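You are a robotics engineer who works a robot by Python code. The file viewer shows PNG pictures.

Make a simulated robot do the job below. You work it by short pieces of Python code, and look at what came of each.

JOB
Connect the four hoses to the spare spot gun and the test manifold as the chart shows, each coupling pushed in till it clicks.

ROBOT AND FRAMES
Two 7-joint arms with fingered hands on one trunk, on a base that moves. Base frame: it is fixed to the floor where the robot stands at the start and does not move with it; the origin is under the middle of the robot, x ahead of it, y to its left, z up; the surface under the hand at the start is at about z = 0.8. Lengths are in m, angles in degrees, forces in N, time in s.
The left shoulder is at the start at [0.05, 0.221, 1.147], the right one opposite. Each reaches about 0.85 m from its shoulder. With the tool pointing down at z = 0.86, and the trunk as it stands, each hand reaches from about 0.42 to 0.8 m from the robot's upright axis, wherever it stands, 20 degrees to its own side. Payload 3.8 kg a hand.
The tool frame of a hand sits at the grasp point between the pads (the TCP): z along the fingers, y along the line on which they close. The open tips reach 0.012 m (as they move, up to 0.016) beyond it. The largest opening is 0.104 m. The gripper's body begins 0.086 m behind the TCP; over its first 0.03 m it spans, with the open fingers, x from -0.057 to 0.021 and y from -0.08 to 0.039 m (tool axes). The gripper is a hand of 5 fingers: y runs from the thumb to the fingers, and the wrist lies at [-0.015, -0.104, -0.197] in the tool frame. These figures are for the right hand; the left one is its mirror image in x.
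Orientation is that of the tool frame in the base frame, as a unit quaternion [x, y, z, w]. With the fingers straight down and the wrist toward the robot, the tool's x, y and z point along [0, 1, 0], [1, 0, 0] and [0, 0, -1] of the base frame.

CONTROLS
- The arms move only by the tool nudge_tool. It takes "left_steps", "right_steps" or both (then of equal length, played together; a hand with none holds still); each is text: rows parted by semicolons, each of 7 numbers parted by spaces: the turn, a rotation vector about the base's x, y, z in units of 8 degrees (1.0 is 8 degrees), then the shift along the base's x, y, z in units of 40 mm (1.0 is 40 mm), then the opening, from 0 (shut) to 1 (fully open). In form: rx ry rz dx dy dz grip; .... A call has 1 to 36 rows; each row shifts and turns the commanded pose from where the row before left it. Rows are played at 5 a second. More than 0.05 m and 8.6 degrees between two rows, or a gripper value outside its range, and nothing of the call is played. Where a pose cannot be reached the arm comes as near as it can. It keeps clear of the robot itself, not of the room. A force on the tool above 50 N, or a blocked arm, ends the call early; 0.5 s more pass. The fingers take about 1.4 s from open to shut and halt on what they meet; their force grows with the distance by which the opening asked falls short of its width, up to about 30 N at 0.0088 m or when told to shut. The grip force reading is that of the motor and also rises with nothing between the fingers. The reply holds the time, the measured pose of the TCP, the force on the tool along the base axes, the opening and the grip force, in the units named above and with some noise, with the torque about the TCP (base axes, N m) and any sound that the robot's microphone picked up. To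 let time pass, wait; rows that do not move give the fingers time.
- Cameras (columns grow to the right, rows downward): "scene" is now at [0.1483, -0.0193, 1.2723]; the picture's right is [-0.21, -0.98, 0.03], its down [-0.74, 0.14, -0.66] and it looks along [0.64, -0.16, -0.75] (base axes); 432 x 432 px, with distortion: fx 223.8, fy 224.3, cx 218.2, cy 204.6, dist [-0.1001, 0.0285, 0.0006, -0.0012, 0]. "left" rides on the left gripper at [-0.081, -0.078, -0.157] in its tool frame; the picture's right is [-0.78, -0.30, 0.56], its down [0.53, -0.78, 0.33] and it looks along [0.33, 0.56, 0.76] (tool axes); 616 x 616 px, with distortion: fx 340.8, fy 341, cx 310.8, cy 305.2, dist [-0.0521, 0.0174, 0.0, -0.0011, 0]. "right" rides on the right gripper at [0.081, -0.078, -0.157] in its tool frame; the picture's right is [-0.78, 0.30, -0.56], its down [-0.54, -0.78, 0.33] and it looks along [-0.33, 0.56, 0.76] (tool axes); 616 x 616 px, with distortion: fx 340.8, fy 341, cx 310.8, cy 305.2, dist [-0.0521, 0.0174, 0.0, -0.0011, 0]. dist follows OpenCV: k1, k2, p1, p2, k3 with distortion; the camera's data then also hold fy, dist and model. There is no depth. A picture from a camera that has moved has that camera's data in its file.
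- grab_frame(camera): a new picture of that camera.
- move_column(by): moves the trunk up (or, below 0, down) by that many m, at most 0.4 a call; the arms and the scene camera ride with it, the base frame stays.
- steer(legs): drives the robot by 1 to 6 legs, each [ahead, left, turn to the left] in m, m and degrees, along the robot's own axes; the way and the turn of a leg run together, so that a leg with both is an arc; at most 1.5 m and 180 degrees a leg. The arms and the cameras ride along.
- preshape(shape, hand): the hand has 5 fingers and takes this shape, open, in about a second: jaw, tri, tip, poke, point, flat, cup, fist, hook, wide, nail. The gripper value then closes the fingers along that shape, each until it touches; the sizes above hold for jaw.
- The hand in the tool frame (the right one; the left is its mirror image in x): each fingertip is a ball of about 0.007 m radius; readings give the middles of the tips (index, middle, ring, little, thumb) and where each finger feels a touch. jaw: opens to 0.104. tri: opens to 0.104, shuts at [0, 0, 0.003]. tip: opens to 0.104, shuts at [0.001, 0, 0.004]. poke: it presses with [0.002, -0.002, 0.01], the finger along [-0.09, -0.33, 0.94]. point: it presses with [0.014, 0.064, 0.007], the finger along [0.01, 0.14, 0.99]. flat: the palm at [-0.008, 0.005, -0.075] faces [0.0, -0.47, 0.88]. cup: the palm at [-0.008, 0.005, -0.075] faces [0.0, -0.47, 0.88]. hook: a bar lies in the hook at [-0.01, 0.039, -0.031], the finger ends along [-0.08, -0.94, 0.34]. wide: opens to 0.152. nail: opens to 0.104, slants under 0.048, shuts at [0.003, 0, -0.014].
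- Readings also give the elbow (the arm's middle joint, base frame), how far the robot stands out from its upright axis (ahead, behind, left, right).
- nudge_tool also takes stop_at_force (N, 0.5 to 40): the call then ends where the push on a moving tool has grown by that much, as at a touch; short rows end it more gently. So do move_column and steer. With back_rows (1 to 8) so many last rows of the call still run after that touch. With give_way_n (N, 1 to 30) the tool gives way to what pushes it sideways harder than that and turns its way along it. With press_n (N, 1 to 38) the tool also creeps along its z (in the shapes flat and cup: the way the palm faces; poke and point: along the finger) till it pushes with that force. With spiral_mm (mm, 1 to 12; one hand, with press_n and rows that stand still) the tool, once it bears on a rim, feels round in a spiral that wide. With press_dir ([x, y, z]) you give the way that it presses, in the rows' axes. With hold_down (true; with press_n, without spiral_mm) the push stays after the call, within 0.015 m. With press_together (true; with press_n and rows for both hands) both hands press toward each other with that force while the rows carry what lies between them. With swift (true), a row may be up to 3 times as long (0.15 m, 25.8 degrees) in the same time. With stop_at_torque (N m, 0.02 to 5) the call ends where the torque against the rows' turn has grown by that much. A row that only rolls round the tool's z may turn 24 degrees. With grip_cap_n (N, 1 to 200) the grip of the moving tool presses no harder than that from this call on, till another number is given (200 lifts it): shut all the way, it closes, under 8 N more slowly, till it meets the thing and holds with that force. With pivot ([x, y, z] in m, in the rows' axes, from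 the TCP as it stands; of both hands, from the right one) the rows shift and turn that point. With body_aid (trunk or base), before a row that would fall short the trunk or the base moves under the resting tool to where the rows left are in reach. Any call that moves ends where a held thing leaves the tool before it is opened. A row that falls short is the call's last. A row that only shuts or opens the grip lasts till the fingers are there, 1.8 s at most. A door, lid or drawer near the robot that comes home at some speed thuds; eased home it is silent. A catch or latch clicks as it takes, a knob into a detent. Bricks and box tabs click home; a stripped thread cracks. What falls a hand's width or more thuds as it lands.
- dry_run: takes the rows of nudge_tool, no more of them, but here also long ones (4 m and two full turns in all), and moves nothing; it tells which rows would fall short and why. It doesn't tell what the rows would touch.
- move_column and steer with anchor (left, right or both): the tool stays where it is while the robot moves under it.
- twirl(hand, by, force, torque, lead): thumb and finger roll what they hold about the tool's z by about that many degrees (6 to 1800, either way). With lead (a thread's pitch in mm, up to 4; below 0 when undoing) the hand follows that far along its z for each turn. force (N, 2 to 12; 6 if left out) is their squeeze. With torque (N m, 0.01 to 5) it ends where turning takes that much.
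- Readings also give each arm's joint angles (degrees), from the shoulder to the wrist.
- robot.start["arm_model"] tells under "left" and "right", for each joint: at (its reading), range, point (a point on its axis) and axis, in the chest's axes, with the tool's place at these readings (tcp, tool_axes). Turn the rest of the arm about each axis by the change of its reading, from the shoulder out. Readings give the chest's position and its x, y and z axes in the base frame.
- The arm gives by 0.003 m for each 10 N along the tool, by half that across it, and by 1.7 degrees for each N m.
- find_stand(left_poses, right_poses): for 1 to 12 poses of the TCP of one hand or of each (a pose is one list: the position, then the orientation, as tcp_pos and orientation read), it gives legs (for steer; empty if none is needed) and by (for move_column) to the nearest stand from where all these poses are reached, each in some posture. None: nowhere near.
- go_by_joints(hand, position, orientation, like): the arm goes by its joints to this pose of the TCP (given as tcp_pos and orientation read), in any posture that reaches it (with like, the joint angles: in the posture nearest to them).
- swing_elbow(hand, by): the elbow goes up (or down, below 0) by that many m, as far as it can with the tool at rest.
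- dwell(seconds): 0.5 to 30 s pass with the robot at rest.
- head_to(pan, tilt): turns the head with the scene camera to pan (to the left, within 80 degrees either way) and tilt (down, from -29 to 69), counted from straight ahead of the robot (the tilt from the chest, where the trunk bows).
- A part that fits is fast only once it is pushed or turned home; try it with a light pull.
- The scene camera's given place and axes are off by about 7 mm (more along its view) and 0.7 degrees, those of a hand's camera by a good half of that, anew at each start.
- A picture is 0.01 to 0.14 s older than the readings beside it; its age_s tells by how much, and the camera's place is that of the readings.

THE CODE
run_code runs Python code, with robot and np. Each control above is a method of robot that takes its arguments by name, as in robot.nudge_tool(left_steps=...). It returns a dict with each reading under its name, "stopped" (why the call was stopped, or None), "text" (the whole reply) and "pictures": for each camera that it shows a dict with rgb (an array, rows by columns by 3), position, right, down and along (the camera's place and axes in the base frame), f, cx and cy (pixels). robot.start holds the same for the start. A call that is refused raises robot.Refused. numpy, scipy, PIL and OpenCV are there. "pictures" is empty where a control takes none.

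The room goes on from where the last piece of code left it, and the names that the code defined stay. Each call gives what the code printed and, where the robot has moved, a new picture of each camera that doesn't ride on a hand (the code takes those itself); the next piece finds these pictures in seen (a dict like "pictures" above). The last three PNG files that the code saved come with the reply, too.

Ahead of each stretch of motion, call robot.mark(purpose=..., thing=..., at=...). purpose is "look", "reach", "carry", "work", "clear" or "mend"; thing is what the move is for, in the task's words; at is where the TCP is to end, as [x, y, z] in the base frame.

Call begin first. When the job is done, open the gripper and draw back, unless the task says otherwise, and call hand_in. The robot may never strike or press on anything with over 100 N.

Request:
begin()

```text
The code runs in /workdir/runs/start0.
time_s: 0.0
left_tcp_pos: [0.4437, 0.1566, 1.1542]
left_orientation: [0.708, 0.706, 0.0, 0.0]
left_contact_force: [-0.4, 0.2, 0.1]
left_moment: [0.0, -0.01, 0.01]
left_opening: 0.1036
left_grasp_force: 0.1
left_shape: jaw
left_fingertips: [[-0.0057, 0.058, 0.0037], [0.011, 0.0597, 0.0036], [0.0277, 0.0601, 0.0], [0.0433, 0.0565, -0.0188], [-0.0004, -0.0591, 0.0022]]
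left_joint angles: [90.4, 44.9, -42.0, 121.0, 68.9, -115.2, 58.3]
left_elbow: [0.2697, 0.4151, 1.1371]
right_tcp_pos: [0.5369, -0.2427, 1.2097]
right_orientation: [0.707, 0.707, 0.001, 0.0]
right_contact_force: [-0.3, 0.2, 0.4]
right_moment: [0.01, -0.04, 0.04]
right_opening: 0.1038
right_grasp_force: 0.1
right_shape: jaw
right_fingertips: [[0.0055, 0.059, 0.0032], [-0.0107, 0.0589, 0.0035], [-0.0279, 0.0579, 0.0002], [-0.0433, 0.057, -0.0193], [0.0004, -0.0583, 0.0016]]
right_joint angles: [100.9, 47.6, -47.9, 94.9, -111.8, 106.2, -144.3]
right_elbow: [0.2606, -0.4212, 1.1786]
trunk travel left (down, up): [-0.225, 0.231]
robot x, y, heading: [0.0, -0.0012, 0.1]
stands out: [0.613, 0.316, 0.49, 0.502]
chest position: [0.0117, -0.0001, 1.1524]
chest axes: [[0.99, 0.0, -0.1411], [0.0, 1.0, 0.0], [0.1411, 0.0, 0.99]]
head pan, tilt: [-12.3, 40.5]
at 0 s; pictures: scene
```

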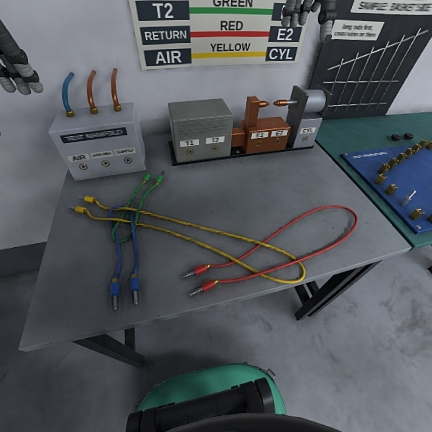

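```python
from PIL import Image
import cv2, os
print(os.getcwd())
print(robot.start.keys())
print({k:v for k,v in robot.start['pictures']['scene'].items() if k!='rgb'})
print(robot.start['arm_model'])
def save(p,name,scale=1):
    im=Image.fromarray(p['rgb'])
    if scale!=1: im=im.resize((int(im.width*scale),int(im.height*scale)),Image.LANCZOS)
    im.save(name)
P={}
for c in ['scene','left','right']:
    r=robot.grab_frame(camera=c)
    p=r['pictures'][c]; P[c+'0']=p
    print(c,{k:v for k,v in p.items() if k!='rgb'})
    save(p,c+'0.png',3 if c=='scene' else 2)
```

```text
/workdir/runs/start0
dict_keys(['stopped', 'text', 'time_s', 'left_tcp_pos', 'left_orientation', 'left_contact_force', 'left_moment', 'left_opening', 'left_grasp_force', 'left_shape', 'left_fingertips', 'left_joint angles', 'left_elbow', 'right_tcp_pos', 'right_orientation', 'right_contact_force', 'right_moment', 'right_opening', 'right_grasp_force', 'right_shape', 'right_fingertips', 'right_joint angles', 'right_elbow', 'trunk travel left (down, up)', 'robot x, y, heading', 'stands out', 'chest position', 'chest axes', 'head pan, tilt', 'pictures', 'arm_model'])
{'position': array([ 0.1483, -0.0193,  1.2723]), 'right': array([-0.2107, -0.9771,  0.03  ]), 'down': array([-0.7356,  0.1383, -0.6631]), 'along': array([ 0.6438, -0.1618, -0.7479]), 'f': 223.8, 'cx': 218.2, 'cy': 204.6, 'fy': 224.3, 'dist': array([-0.1001,  0.0285,  0.0006, -0.0012,  0.    ]), 'model': 'radial', 'age_s': 0.05}
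{'left': {'at': [90.4, 44.88, -41.99, 121.04, 68.9, -115.17, 58.31], 'range': [[-66.0, 170.0], [-23.0, 147.0], [-147.0, 147.0], [2.0, 144.0], [-164.0, 164.0], [-115.0, 115.0], [-172.0, 172.0]], 'point': [[0.0397, 0.1521, 0.0002], [0.0397, 0.2211, 0.0002], [0.1017, 0.2829, 0.0007], [0.2604, 0.4131, 0.0238], [0.2891, 0.343, 0.1022], [0.2967, 0.1712, 0.2443], [0.3357, 0.1712, 0.2055]], 'axis': [[0.0, -1.0, 0.0], [-0.0073, 0.0, 1.0], [-0.7086, -0.7056, -0.0051], [0.5293, -0.5267, -0.6652], [-0.0344, 0.77, -0.6371], [-0.6004, -0.5255, -0.6028], [-0.7085, 0.0, 0.7057]], 'slides': [False, False, False, False, False, False, False], 'tcp': [0.428, 0.1562, 0.0637], 'tool_axes': [[-0.0002, 1.0, -0.0001], [0.99, 0.0002, 0.1411], [0.1411, -0.0001, -0.99]]}, 'right': {'at': [100.9, 47.65, -47.87, 94.92, -111.78, 106.18, -144.28], 'range': [[-66.0, 170.0], [-23.0, 147.0], [-147.0, 147.0], [2.0, 144.0], [-164.0, 164.0], [-115.0, 115.0], [-172.0, 172.0]], 'point': [[0.0397, -0.1521, 0.0002], [0.0397, -0.2211, 0.0002], [0.0976, -0.2858, 0.0114], [0.245, -0.4221, 0.06], [0.3026, -0.3837, 0.1443], [0.3813, -0.2586, 0.3113], [0.4202, -0.2586, 0.2725]], 'axis': [[0.0, -1.0, 0.0], [0.1893, 0.0, -0.9819], [0.6615, -0.739, 0.1276], [-0.6272, -0.4519, 0.6343], [0.3529, 0.5612, 0.7487], [-0.4121, 0.8116, -0.414], [0.7084, -0.0003, -0.7058]], 'slides': [False, False, False, False, False, False, False], 'tcp': [0.5125, -0.2437, 0.1307], 'tool_axes': [[-0.0001, 1.0, -0.0006], [0.99, 0.0002, 0.141], [0.141, -0.0005, -0.99]]}}
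scene {'position': array([ 0.1483, -0.0193,  1.2723]), 'right': array([-0.2107, -0.9771,  0.03  ]), 'down': array([-0.7356,  0.1383, -0.6631]), 'along': array([ 0.6438, -0.1618, -0.7479]), 'f': 223.8, 'cx': 218.2, 'cy': 204.6, 'fy': 224.3, 'dist': array([-0.1001,  0.0285,  0.0006, -0.0012,  0.    ]), 'model': 'radial', 'age_s': 0.05}
left {'position': array([0.3649, 0.0728, 1.3107]), 'right': array([-0.2959, -0.7764, -0.5565]), 'down': array([-0.7771,  0.5343, -0.3324]), 'along': array([ 0.5554,  0.3341, -0.7615]), 'f': 340.8, 'cx': 310.8, 'cy': 305.2, 'fy': 341.0, 'dist': array([-0.0521,  0.0174,  0.    , -0.0011,  0.    ]), 'model': 'radial', 'age_s': 0.035}
right {'position': array([ 0.458 , -0.1631,  1.365 ]), 'right': array([ 0.2953, -0.7764,  0.5568]), 'down': array([-0.7768, -0.5343, -0.3331]), 'along': array([ 0.5562, -0.3342, -0.7609]), 'f': 340.8, 'cx': 310.8, 'cy': 305.2, 'fy': 341.0, 'dist': array([-0.0521,  0.0174,  0.    , -0.0011,  0.    ]), 'model': 'radial', 'age_s': 0.045}
at 0 s; pictures: scene0.png, left0.png, right0.png
```

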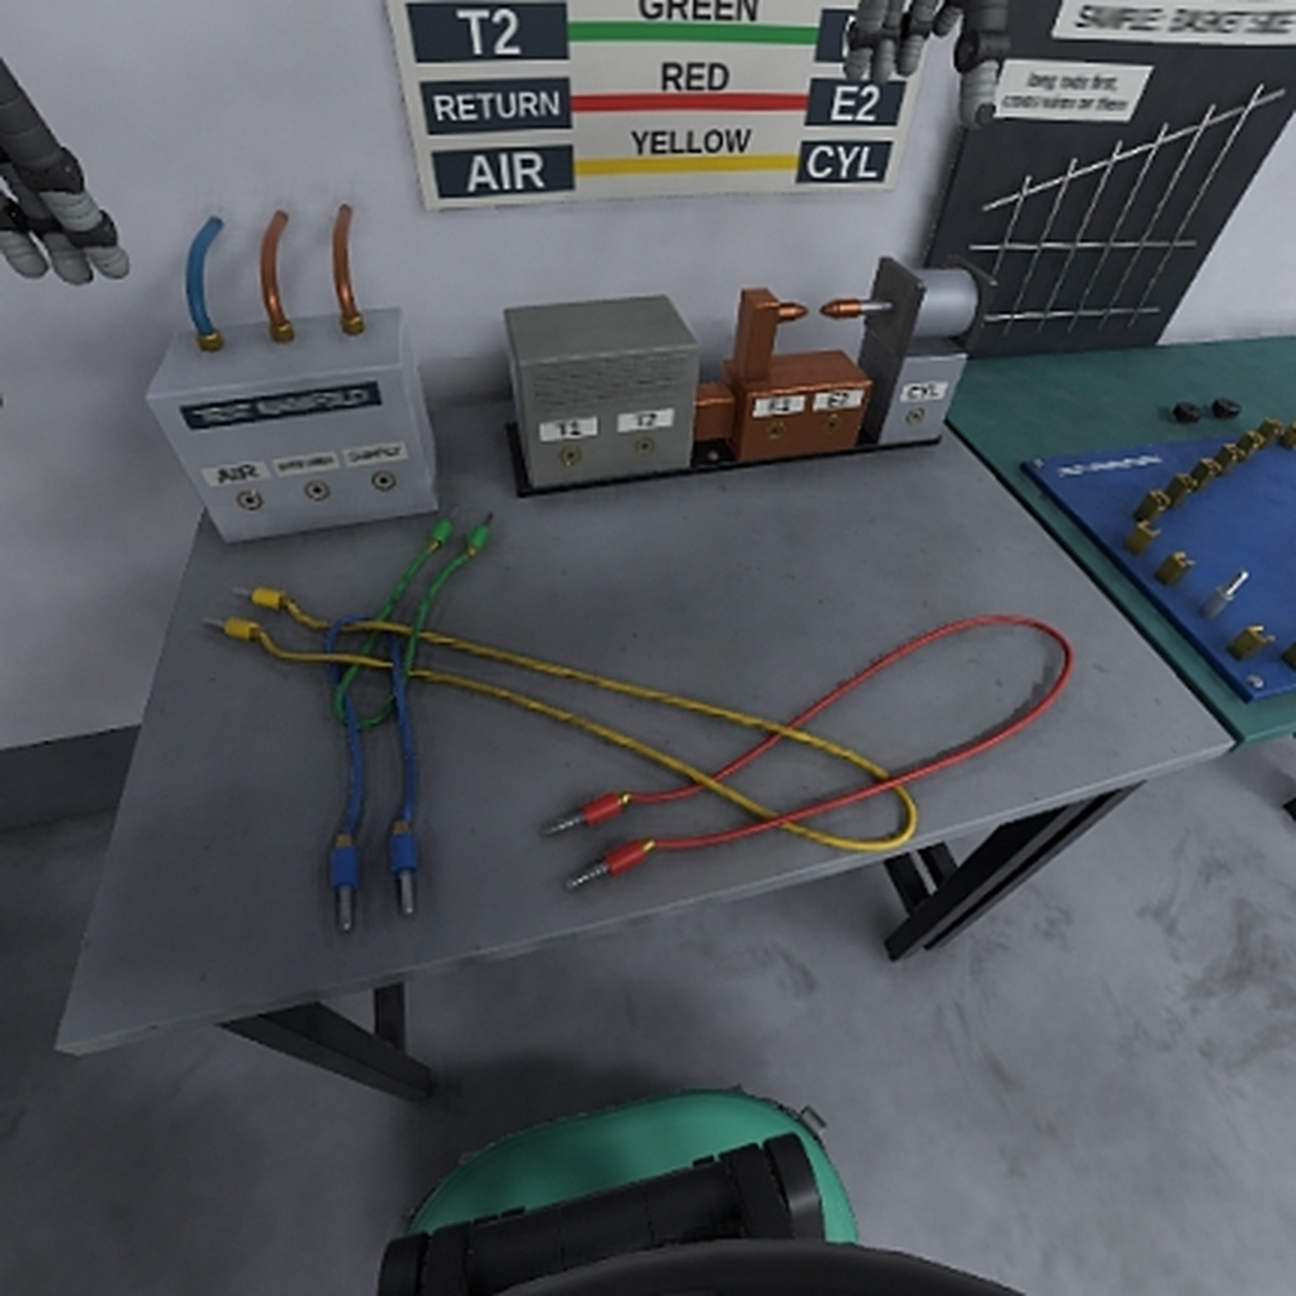

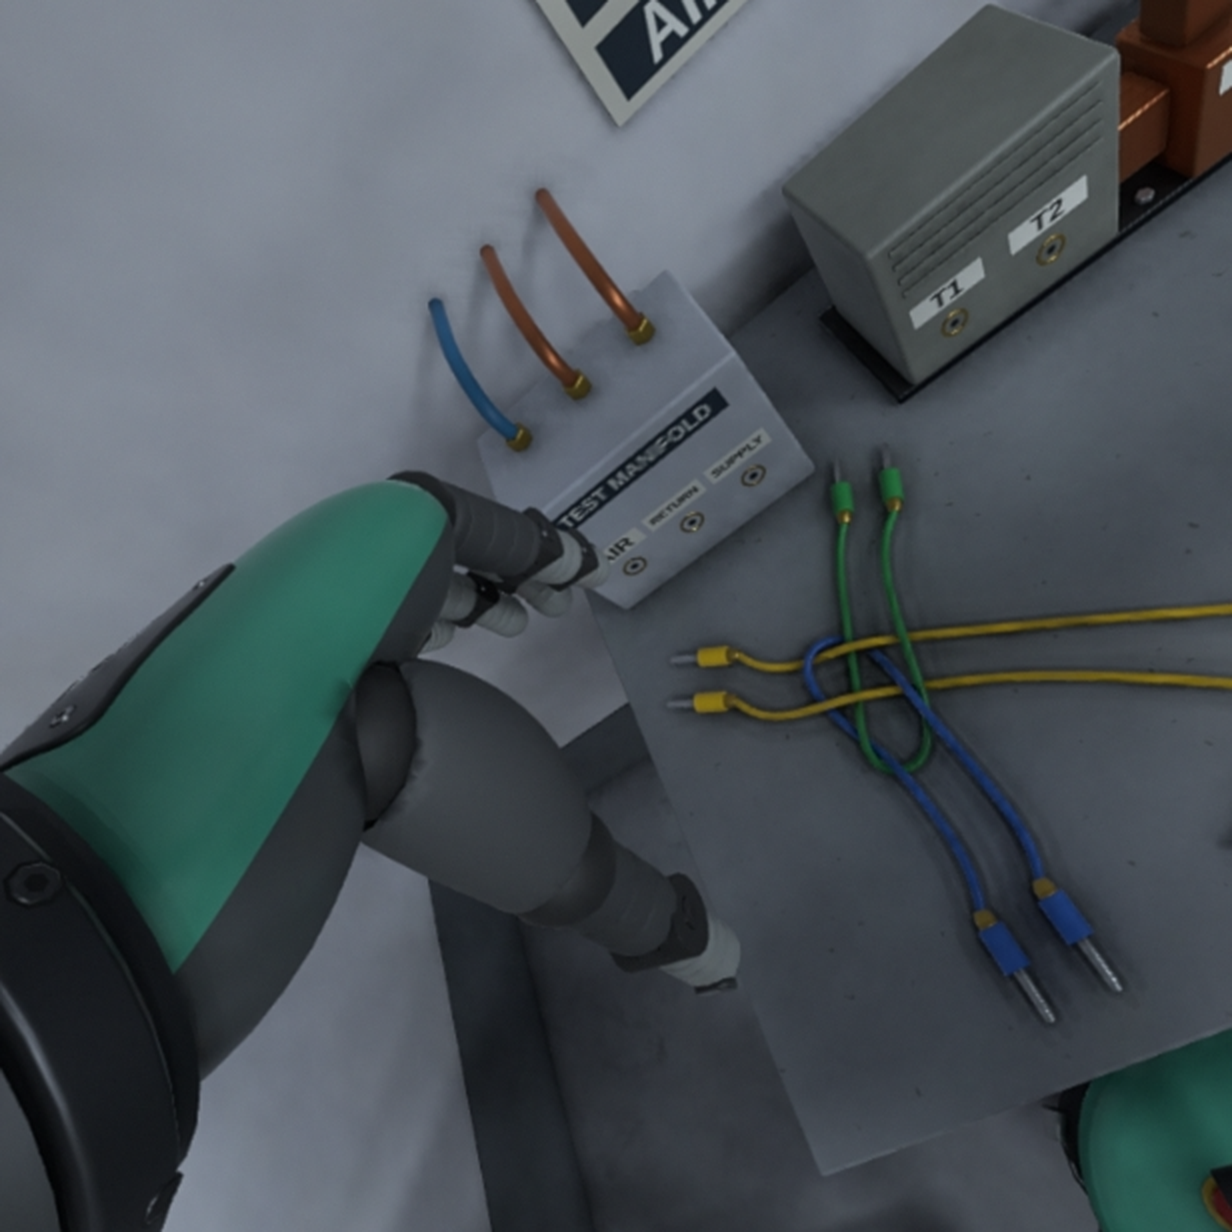

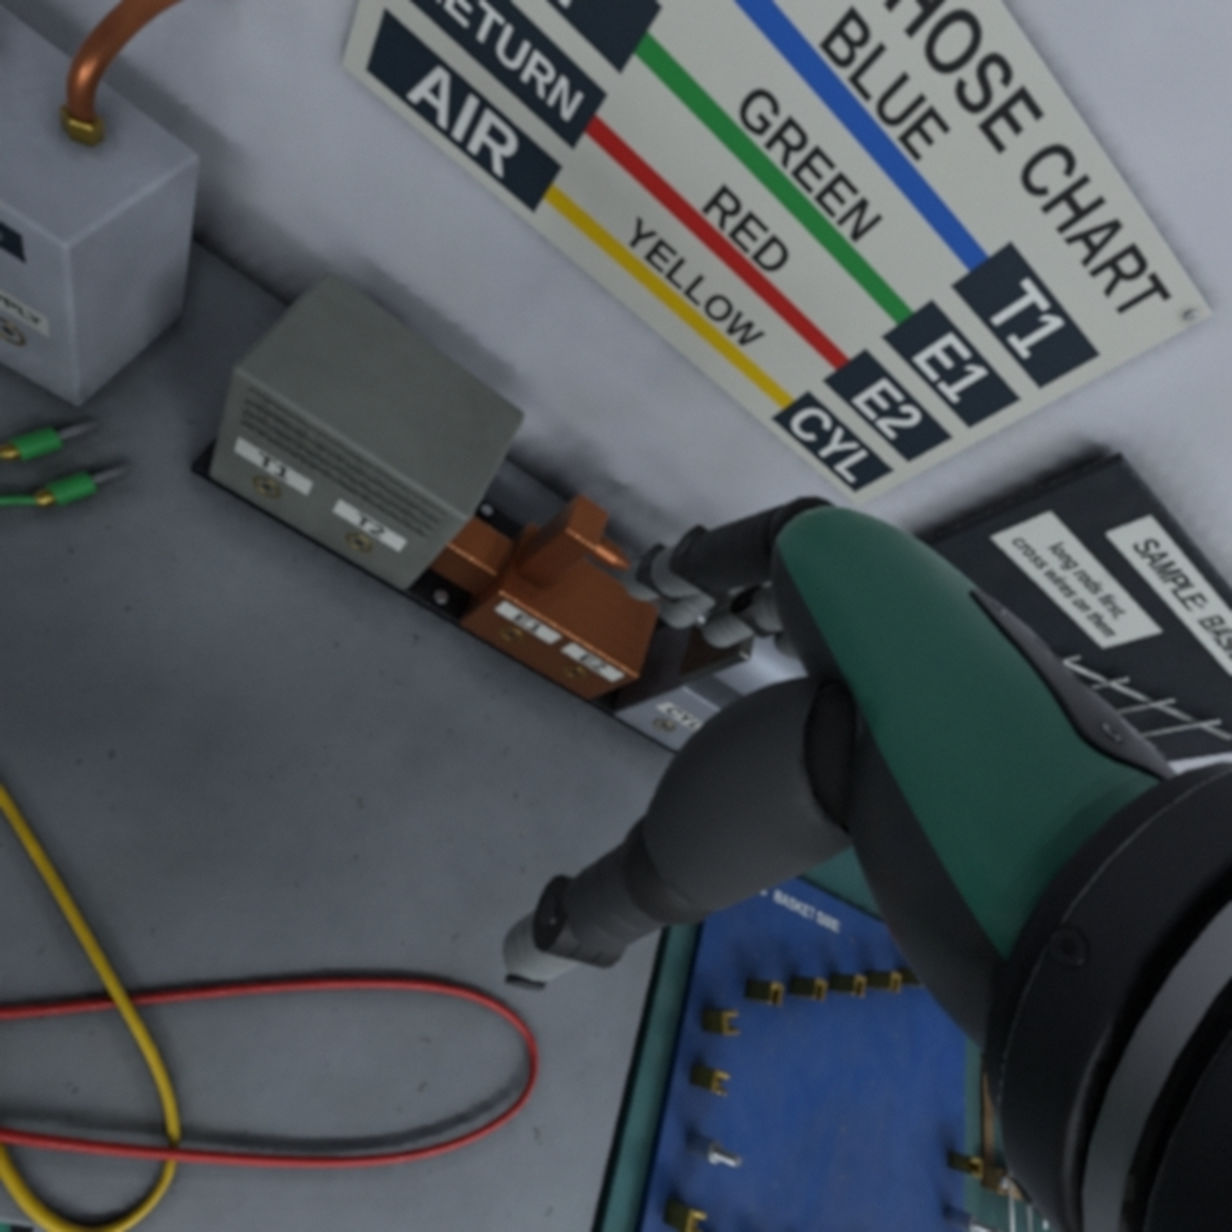

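```python
robot.mark(purpose="look",thing="hose chart",at=[0.5369,-0.2427,1.2097])
r=robot.head_to(pan=-5,tilt=22)
print(r['text'])
p=r['pictures'].get('scene') or robot.grab_frame(camera='scene')['pictures']['scene']
P['scene1']=p
save(p,'scene1.png',3)
```

```text
time_s: 1.2
left_tcp_pos: [0.4437, 0.1566, 1.1542]
left_orientation: [0.708, 0.706, 0.0, 0.0]
left_contact_force: [0.6, -0.2, 0.4]
left_moment: [0.01, 0.03, 0.02]
left_opening: 0.1036
left_grasp_force: 0.0
left_shape: jaw
left_fingertips: [[-0.0057, 0.058, 0.0037], [0.011, 0.0597, 0.0036], [0.0277, 0.0601, 0.0], [0.0433, 0.0565, -0.0188], [-0.0004, -0.0591, 0.0022]]
left_joint angles: [90.4, 44.9, -42.0, 121.0, 68.9, -115.2, 58.3]
left_elbow: [0.2697, 0.4151, 1.1371]
right_tcp_pos: [0.5369, -0.2427, 1.2097]
right_orientation: [0.707, 0.707, 0.001, 0.0]
right_contact_force: [0.5, 0.1, -0.5]
right_moment: [0.02, 0.01, -0.03]
right_opening: 0.1038
right_grasp_force: 0.1
right_shape: jaw
right_fingertips: [[0.0055, 0.059, 0.0032], [-0.0107, 0.0589, 0.0035], [-0.0279, 0.0579, 0.0002], [-0.0433, 0.057, -0.0193], [0.0004, -0.0583, 0.0016]]
right_joint angles: [100.9, 47.6, -47.9, 94.9, -111.8, 106.2, -144.3]
right_elbow: [0.2606, -0.4212, 1.1786]
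trunk travel left (down, up): [-0.225, 0.231]
robot x, y, heading: [0.0, -0.0012, 0.1]
stands out: [0.613, 0.316, 0.49, 0.502]
chest position: [0.0117, -0.0001, 1.1524]
chest axes: [[0.99, 0.0, -0.1411], [0.0, 1.0, 0.0], [0.1411, 0.0, 0.99]]
head pan, tilt: [-5.0, 22.0]
at 1 s; pictures: scene, scene1.png
```

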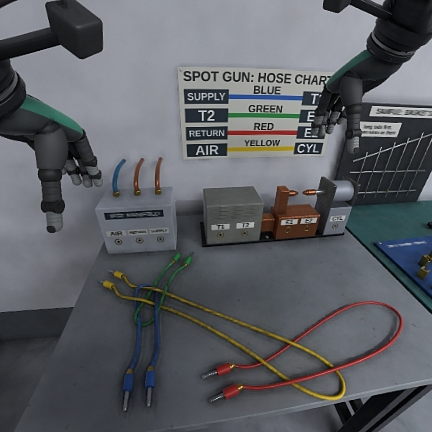

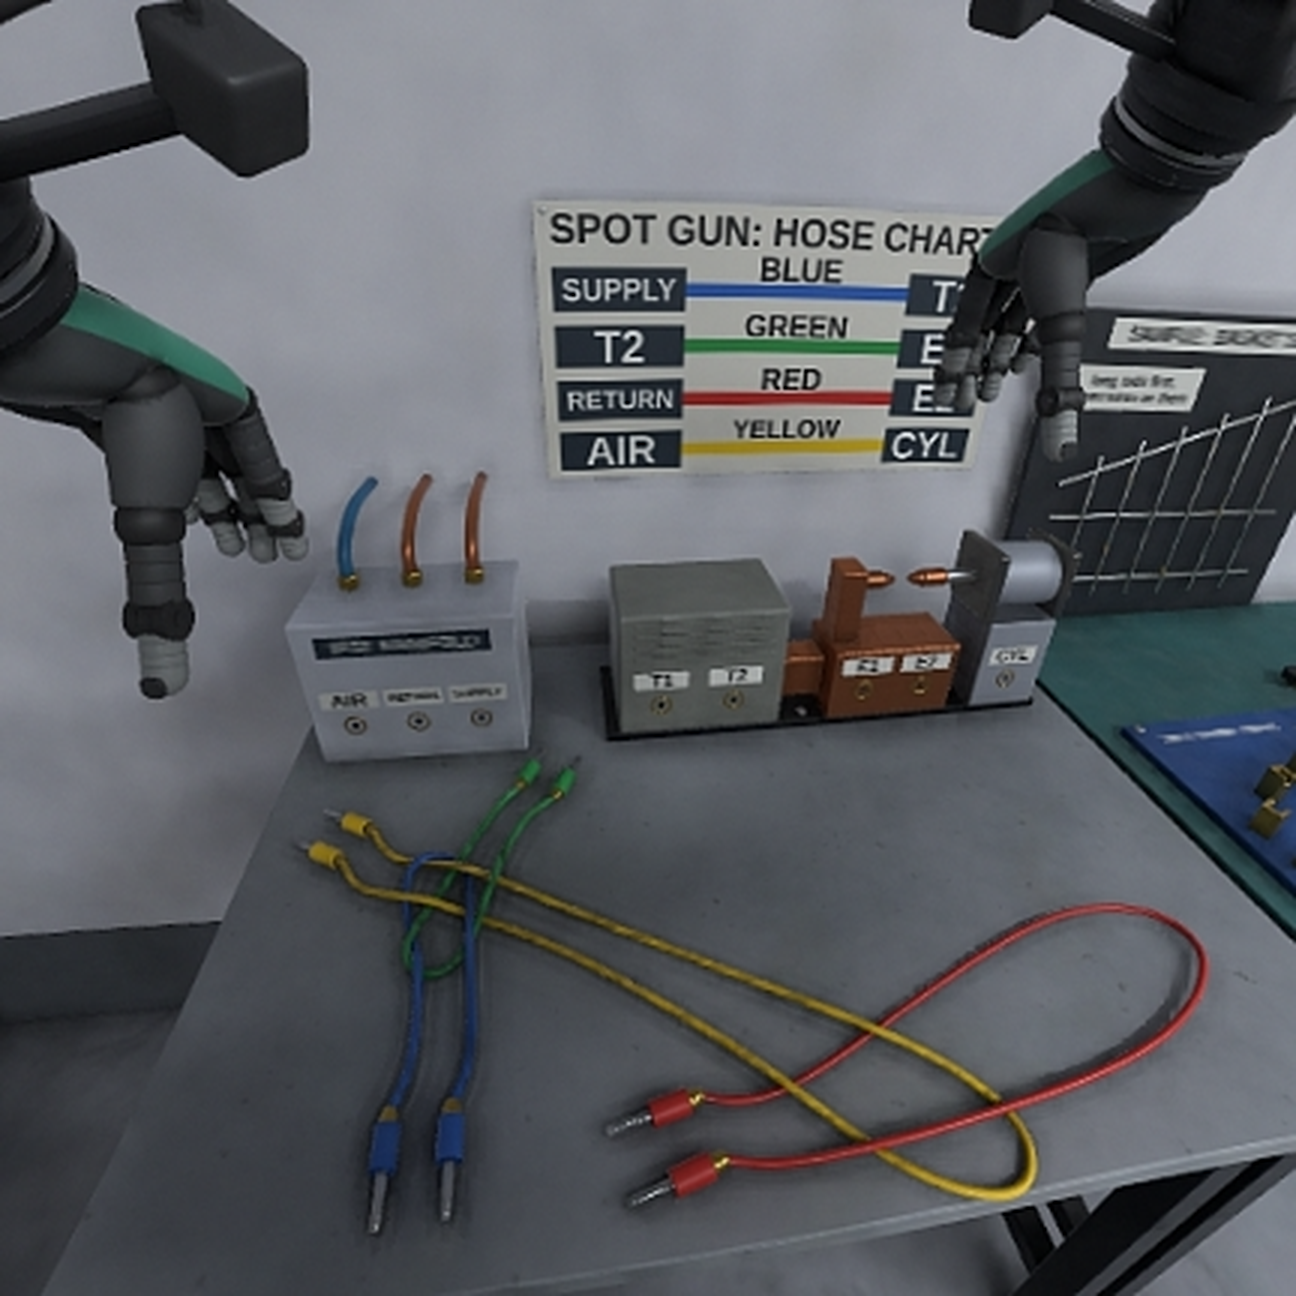

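```python
from scipy.spatial.transform import Rotation as Rot
np.set_printoptions(precision=4,suppress=True,linewidth=160)
def Kof(p): return np.array([[p['f'],0,p['cx']],[0,p['fy'],p['cy']],[0,0,1.]])
def Rof(p):
    M=np.array([p['right'],p['down'],p['along']],float).T
    U,S,Vt=np.linalg.svd(M); return U@Vt
def ray(p,u,v):
    n=cv2.undistortPointsIter(np.array([[[u,v]]],float),Kof(p),np.array(p['dist'],float),None,None,(3,50,1e-10))[0,0]
    d=Rof(p)@np.array([n[0],n[1],1.]); return np.array(p['position'],float),d/np.linalg.norm(d)
def onz(p,u,v,z):
    o,d=ray(p,u,v); return o+d*(z-o[2])/d[2]
def onx(p,u,v,x):
    o,d=ray(p,u,v); return o+d*(x-o[0])/d[0]
def proj(p,X):
    X=np.atleast_2d(np.array(X,float)); c=(X-p['position'])@Rof(p)
    uv,_=cv2.projectPoints(c,np.zeros(3),np.zeros(3),Kof(p),np.array(p['dist'],float)); return uv[:,0,:]
def tri(obs):
    A=np.zeros((3,3));b=np.zeros(3);rs=[]
    for p,u,v in obs:
        o,d=ray(p,u,v);M=np.eye(3)-np.outer(d,d);A+=M;b+=M@o;rs.append((o,M))
    X=np.linalg.solve(A,b);return X,np.array([np.linalg.norm(M@(X-o)) for o,M in rs])
def s(name,u,v,k): return (P[name],(u+.5)/k-.5,(v+.5)/k-.5)
obs={
'AIR':[s('scene0',249,499,3),s('scene1',355,724,3),s('left0',635,566,2)],
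'RETURN':[s('scene0',317,490,3),s('scene1',419,721,3),s('left0',692,522,2)],
'SUPPLY':[s('scene0',384,481,3),s('scene1',481,717,3),s('left0',753,475,2),s('right0',10,332,2)],
'T1':[s('scene0',570,455,3),s('scene1',661,705,3),s('left0',955,321,2),s('right0',266,487,2)],
'T2':[s('scene0',644,445,3),s('scene1',733,700,3),s('left0',1050,249,2),s('right0',360,542,2)],
'E1':[s('scene0',775,430,3),s('scene1',864,689,3),s('right0',512,635,2)],
'E2':[s('scene0',832,423,3),s('scene1',920,685,3),s('right0',574,671,2)],
'CYL':[s('scene0',915,415,3),s('scene1',1005,679,3),s('right0',667,723,2)],
'g1':[s('scene0',441,533,3),s('scene1',529,771,3),s('left0',842,496,2),s('right0',38,443,2)],
'g2':[s('scene0',479,538,3),s('scene1',565,781,3),s('left0',891,485,2),s('right0',72,488,2)],
'y1':[s('scene0',268,598,3),s('scene1',355,824,3),s('left0',714,657,2)],
'y2':[s('scene0',240,629,3),s('scene1',323,854,3),s('left0',710,702,2)],
'b1':[s('scene0',345,866,3),s('scene1',384,1147,3),s('left0',1003,948,2)],
'b2':[s('scene0',403,852,3),s('scene1',451,1137,3),s('left0',1065,917,2)],
'b1tip':[s('scene0',346,930,3),s('scene1',374,1232,3),s('left0',1050,1020,2)],
'b2tip':[s('scene0',408,912,3),s('scene1',445,1220,3),s('left0',1118,990,2)],
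'corner':[s('scene0',56,1048,3),s('left0',822,1175,2)],
'mancorner':[s('scene0',438,512,3),s('left0',814,469,2),s('right0',79,404,2)],
'mantop':[s('scene0',404,367,3),s('left0',736,353,2),s('right0',68,246,2)],
}
for k,o in obs.items():
    X,e=tri(o);print(k,X,e*1000)
def crop(p,box,k,name=None):
    im=Image.fromarray(p['rgb']).crop(box); im=im.resize((im.width*k,im.height*k),Image.BICUBIC)
    if name: im.save(name)
    return im
crop(P['left0'],(320,200,580,530),4,'a.png')
crop(P['scene1'],(90,240,250,420),7,'b.png')
```

```text
AIR [0.7229 0.2478 0.8606] [3.413  3.2097 5.1788]
RETURN [0.7291 0.1844 0.8569] [3.2604 2.9529 4.2555]
SUPPLY [0.7374 0.1196 0.8504] [4.5813 2.9059 3.2111 5.0486]
T1 [ 0.7385 -0.0707  0.8569] [3.283  2.1899 3.2203 3.8015]
T2 [ 0.7418 -0.1495  0.8571] [2.9171 2.4613 2.9045 3.5742]
E1 [ 0.7361 -0.2943  0.866 ] [2.0497 1.786  0.3746]
E2 [ 0.7368 -0.36    0.868 ] [1.3599 2.4474 1.621 ]
CYL [ 0.7447 -0.4696  0.8643] [1.571  3.0851 2.3706]
g1 [0.6939 0.0703 0.8116] [3.6032 2.0817 4.1844 3.2026]
g2 [0.6769 0.0332 0.8122] [2.7647 2.2501 2.7934 2.506 ]
y1 [0.6303 0.2317 0.813 ] [3.7531 3.5804 5.8007]
y2 [0.5977 0.2525 0.81  ] [4.0033 3.8811 6.2237]
b1 [0.3588 0.1418 0.8037] [3.6998 3.7261 4.9653]
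b2 [0.362  0.1006 0.804 ] [4.0989 3.4153 4.3777]
b1tip [0.3164 0.1396 0.7971] [4.4939 3.357  5.3148]
b2tip [0.3195 0.0978 0.8   ] [4.2657 4.0557 4.8515]
corner [0.278  0.3131 0.7967] [5.6633 5.6633]
mancorner [0.7411 0.0756 0.803 ] [3.397  2.8097 2.4687]
mantop [0.739  0.0727 0.9706] [3.7982 0.3613 3.6469]
at 1 s; pictures: a.png, b.png
```

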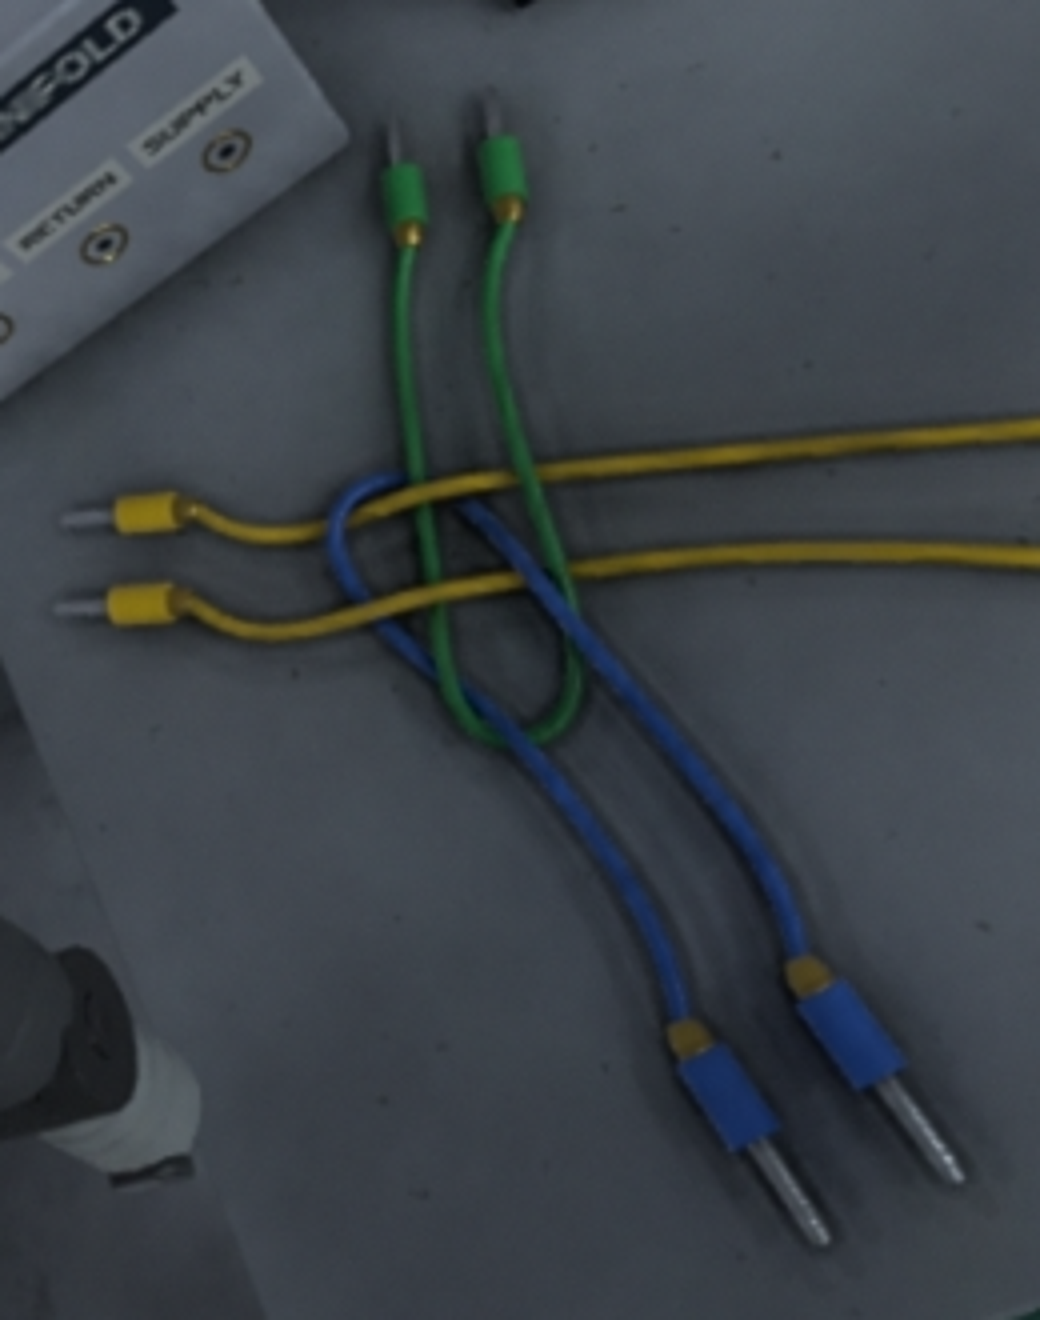

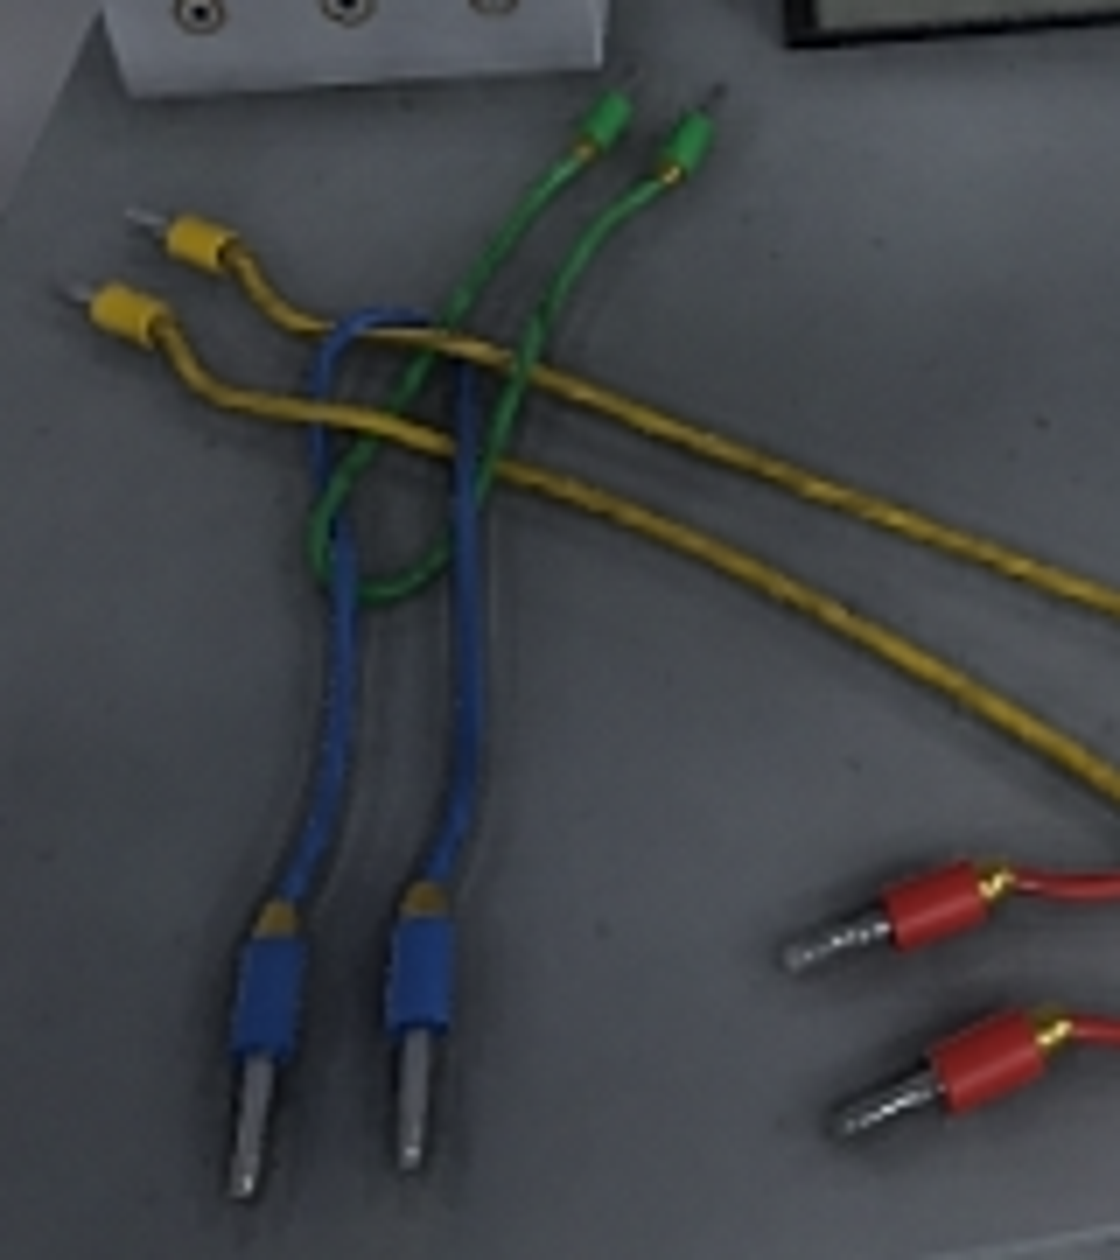

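```python
def grab(c,n=4):
    ps=[robot.grab_frame(camera=c)['pictures'][c] for i in range(n)]
    p=dict(ps[-1]); p['rgb']=np.clip(np.mean([q['rgb'].astype(float) for q in ps],0)+.5,0,255).astype(np.uint8); return p
P['left0']=grab('left',6);P['right0']=grab('right',6);P['scene1']=grab('scene',6)
def enh(a,g=0.7):
    return (255*(np.asarray(a)/255.)**g).astype(np.uint8)
def top(p,xr=(0.25,0.80),yr=(-0.6,0.35),z=0.805,res=0.0007,grid=0.05):
    xs=np.arange(xr[1],xr[0],-res);ys=np.arange(yr[1],yr[0],-res)
    Y,X=np.meshgrid(ys,xs);pts=np.stack([X,Y,np.full_like(X,z)],-1).reshape(-1,3)
    c=(pts-p['position'])@Rof(p);x=c[:,0]/c[:,2];y=c[:,1]/c[:,2];r2=x*x+y*y
    k1,k2,p1,p2,k3=p['dist'];f=1+k1*r2+k2*r2*r2
    u=p['f']*(x*f+2*p1*x*y+p2*(r2+2*x*x))+p['cx'];v=p['fy']*(y*f+p1*(r2+2*y*y)+2*p2*x*y)+p['cy']
    u[c[:,2]<0.01]=-10
    im=enh(cv2.remap(p['rgb'],u.reshape(X.shape).astype(np.float32),v.reshape(X.shape).astype(np.float32),cv2.INTER_CUBIC))
    im=np.ascontiguousarray(im)
    if grid:
        for gx in np.arange(np.ceil(xr[0]/grid)*grid,xr[1],grid):
            r_=int(round((xr[1]-gx)/res));cv2.putText(im,'%.2f'%gx,(0,r_+4),0,0.4,(255,255,255),1)
            for gy in np.arange(np.ceil(yr[0]/grid)*grid,yr[1],grid):
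                c_=int(round((yr[1]-gy)/res));cv2.drawMarker(im,(c_,r_),(255,255,255),cv2.MARKER_CROSS,5,1)
        for gy in np.arange(np.ceil(yr[0]/grid)*grid,yr[1],grid):
            c_=int(round((yr[1]-gy)/res));cv2.putText(im,'%.2f'%gy,(c_-16,12),0,0.4,(255,255,255),1)
    return Image.fromarray(im)
top(P['scene1']).save('a.png')
top(P['left0'],xr=(0.28,0.76),yr=(-0.1,0.35),res=0.0004).save('b.png')
Image.fromarray(enh(crop(P['left0'],(390,300,480,400),12))).save('c.png')
```

```text
at 1 s; pictures: a.png, b.png, c.png
```

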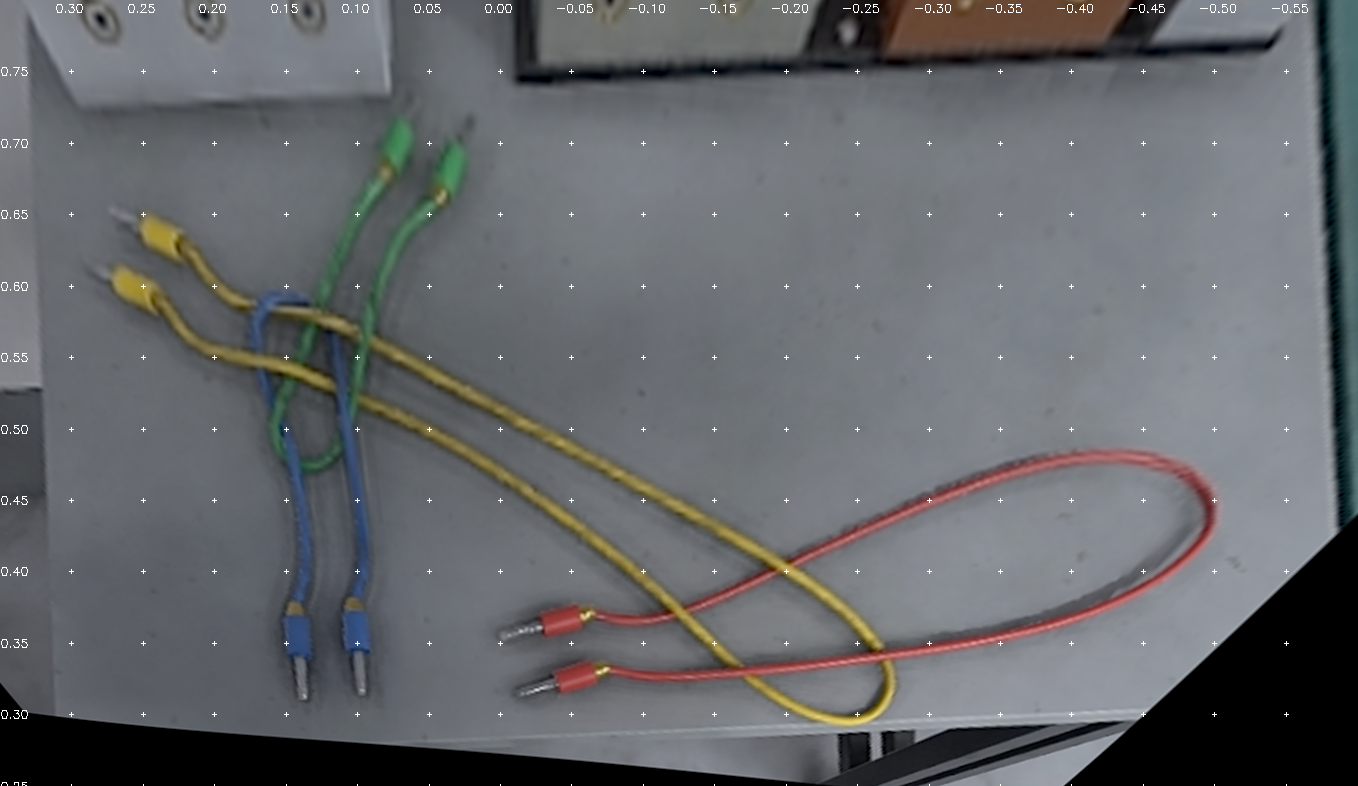

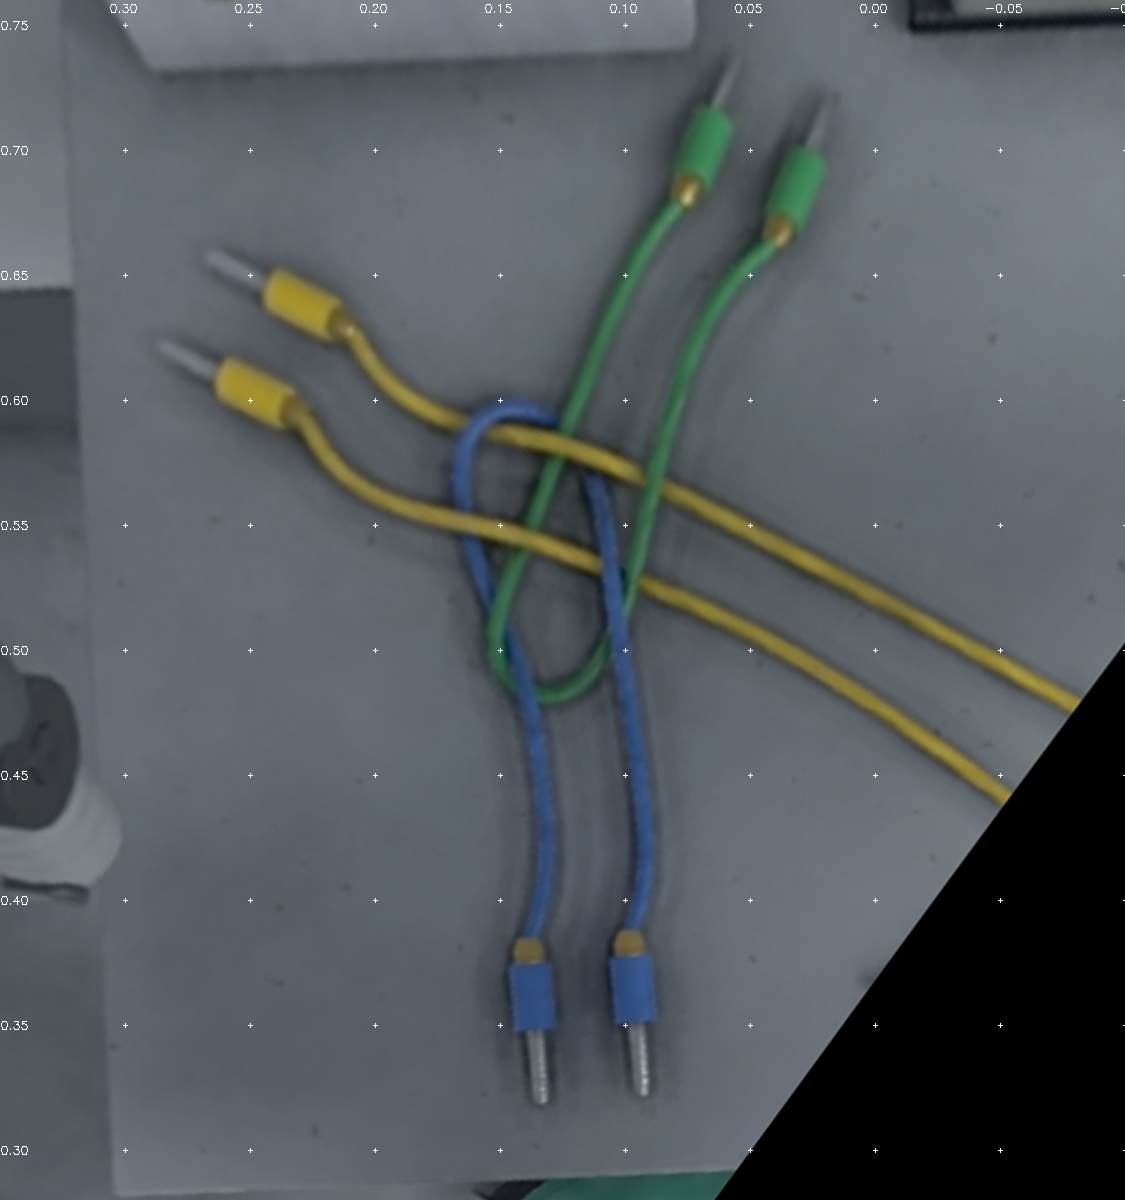

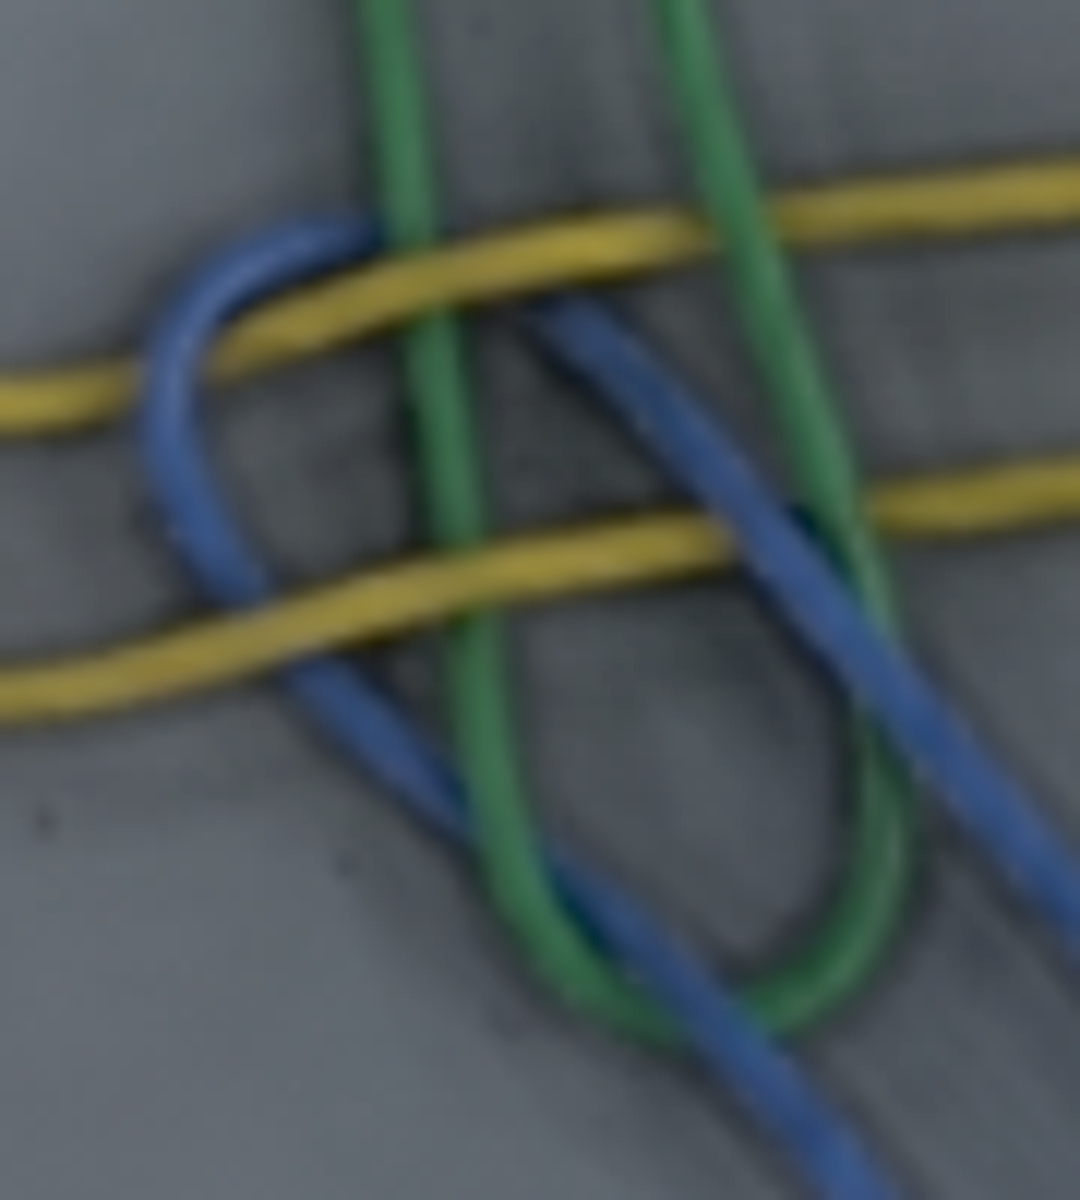

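```python
import time, shutil
print(os.cpu_count(), shutil.which('gcc'), shutil.which('cc'))
from scipy.optimize import least_squares
AM=robot.start['arm_model']
LAST=r
def fk_chest(h,q):
    m=AM[h];R=np.eye(3);t=np.zeros(3);pts=[];axs=[]
    for i in range(7):
        a=np.array(m['axis'][i]);a=a/np.linalg.norm(a);p=np.array(m['point'][i])
        pts.append(R@p+t);axs.append(R@a)
        Ri=Rot.from_rotvec(a*np.radians(q[i]-m['at'][i])).as_matrix()
        t=t+R@(p-Ri@p);R=R@Ri
    T=np.array(m['tool_axes']).T
    return R@np.array(m['tcp'])+t,R@T,np.array(pts),np.array(axs)
def chest(r=None):
    r=r or LAST
    return np.array(r['chest position']),np.array(r['chest axes']).T
def fk(h,q,ch=None):
    c,C=ch or chest();p,R,pts,axs=fk_chest(h,q)
    return c+C@p,C@R,c+pts@C.T,axs@C.T
for h in ['left','right']:
    p,R,pts,_=fk(h,LAST[h+'_joint angles']);print(p,LAST[h+'_tcp_pos']);print(R);print(pts);print((pts-p)@R)
```

```text
2 None None
[0.4445 0.1564 1.155 ] [0.4437, 0.1566, 1.1542]
[[-0.0012  1.     -0.0008]
 [ 1.      0.0012  0.0002]
 [ 0.0003 -0.0008 -1.    ]]
[[0.051  0.152  1.147 ]
 [0.051  0.221  1.147 ]
 [0.1125 0.2828 1.1387]
 [0.2728 0.4131 1.1392]
 [0.3124 0.343  1.2128]
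 [0.3401 0.1713 1.3524]
 [0.3732 0.1713 1.3085]]
[[-0.004  -0.3935  0.0083]
 [ 0.065  -0.3934  0.0083]
 [ 0.1268 -0.3319  0.0165]
 [ 0.2568 -0.1714  0.016 ]
 [ 0.1868 -0.132  -0.0576]
 [ 0.015  -0.1045 -0.1973]
 [ 0.015  -0.0714 -0.1534]]
[ 0.5376 -0.2435  1.2093] [0.5369, -0.2427, 1.2097]
[[-0.0007  1.     -0.0007]
 [ 1.      0.0007 -0.0012]
 [-0.0013 -0.0007 -1.    ]]
[[ 0.051  -0.1522  1.147 ]
 [ 0.051  -0.2212  1.147 ]
 [ 0.11   -0.2858  1.1499]
 [ 0.2629 -0.422   1.1772]
 [ 0.3318 -0.3835  1.2525]
 [ 0.4333 -0.2584  1.4067]
 [ 0.4663 -0.2584  1.3627]]
[[ 0.0918 -0.4864  0.0625]
 [ 0.0228 -0.4865  0.0626]
 [-0.0419 -0.4276  0.0597]
 [-0.1782 -0.2748  0.0325]
 [-0.1399 -0.2059 -0.0429]
 [-0.015  -0.1044 -0.1973]
 [-0.015  -0.0714 -0.1534]]
at 1 s; pictures: none, as the robot has not moved
```

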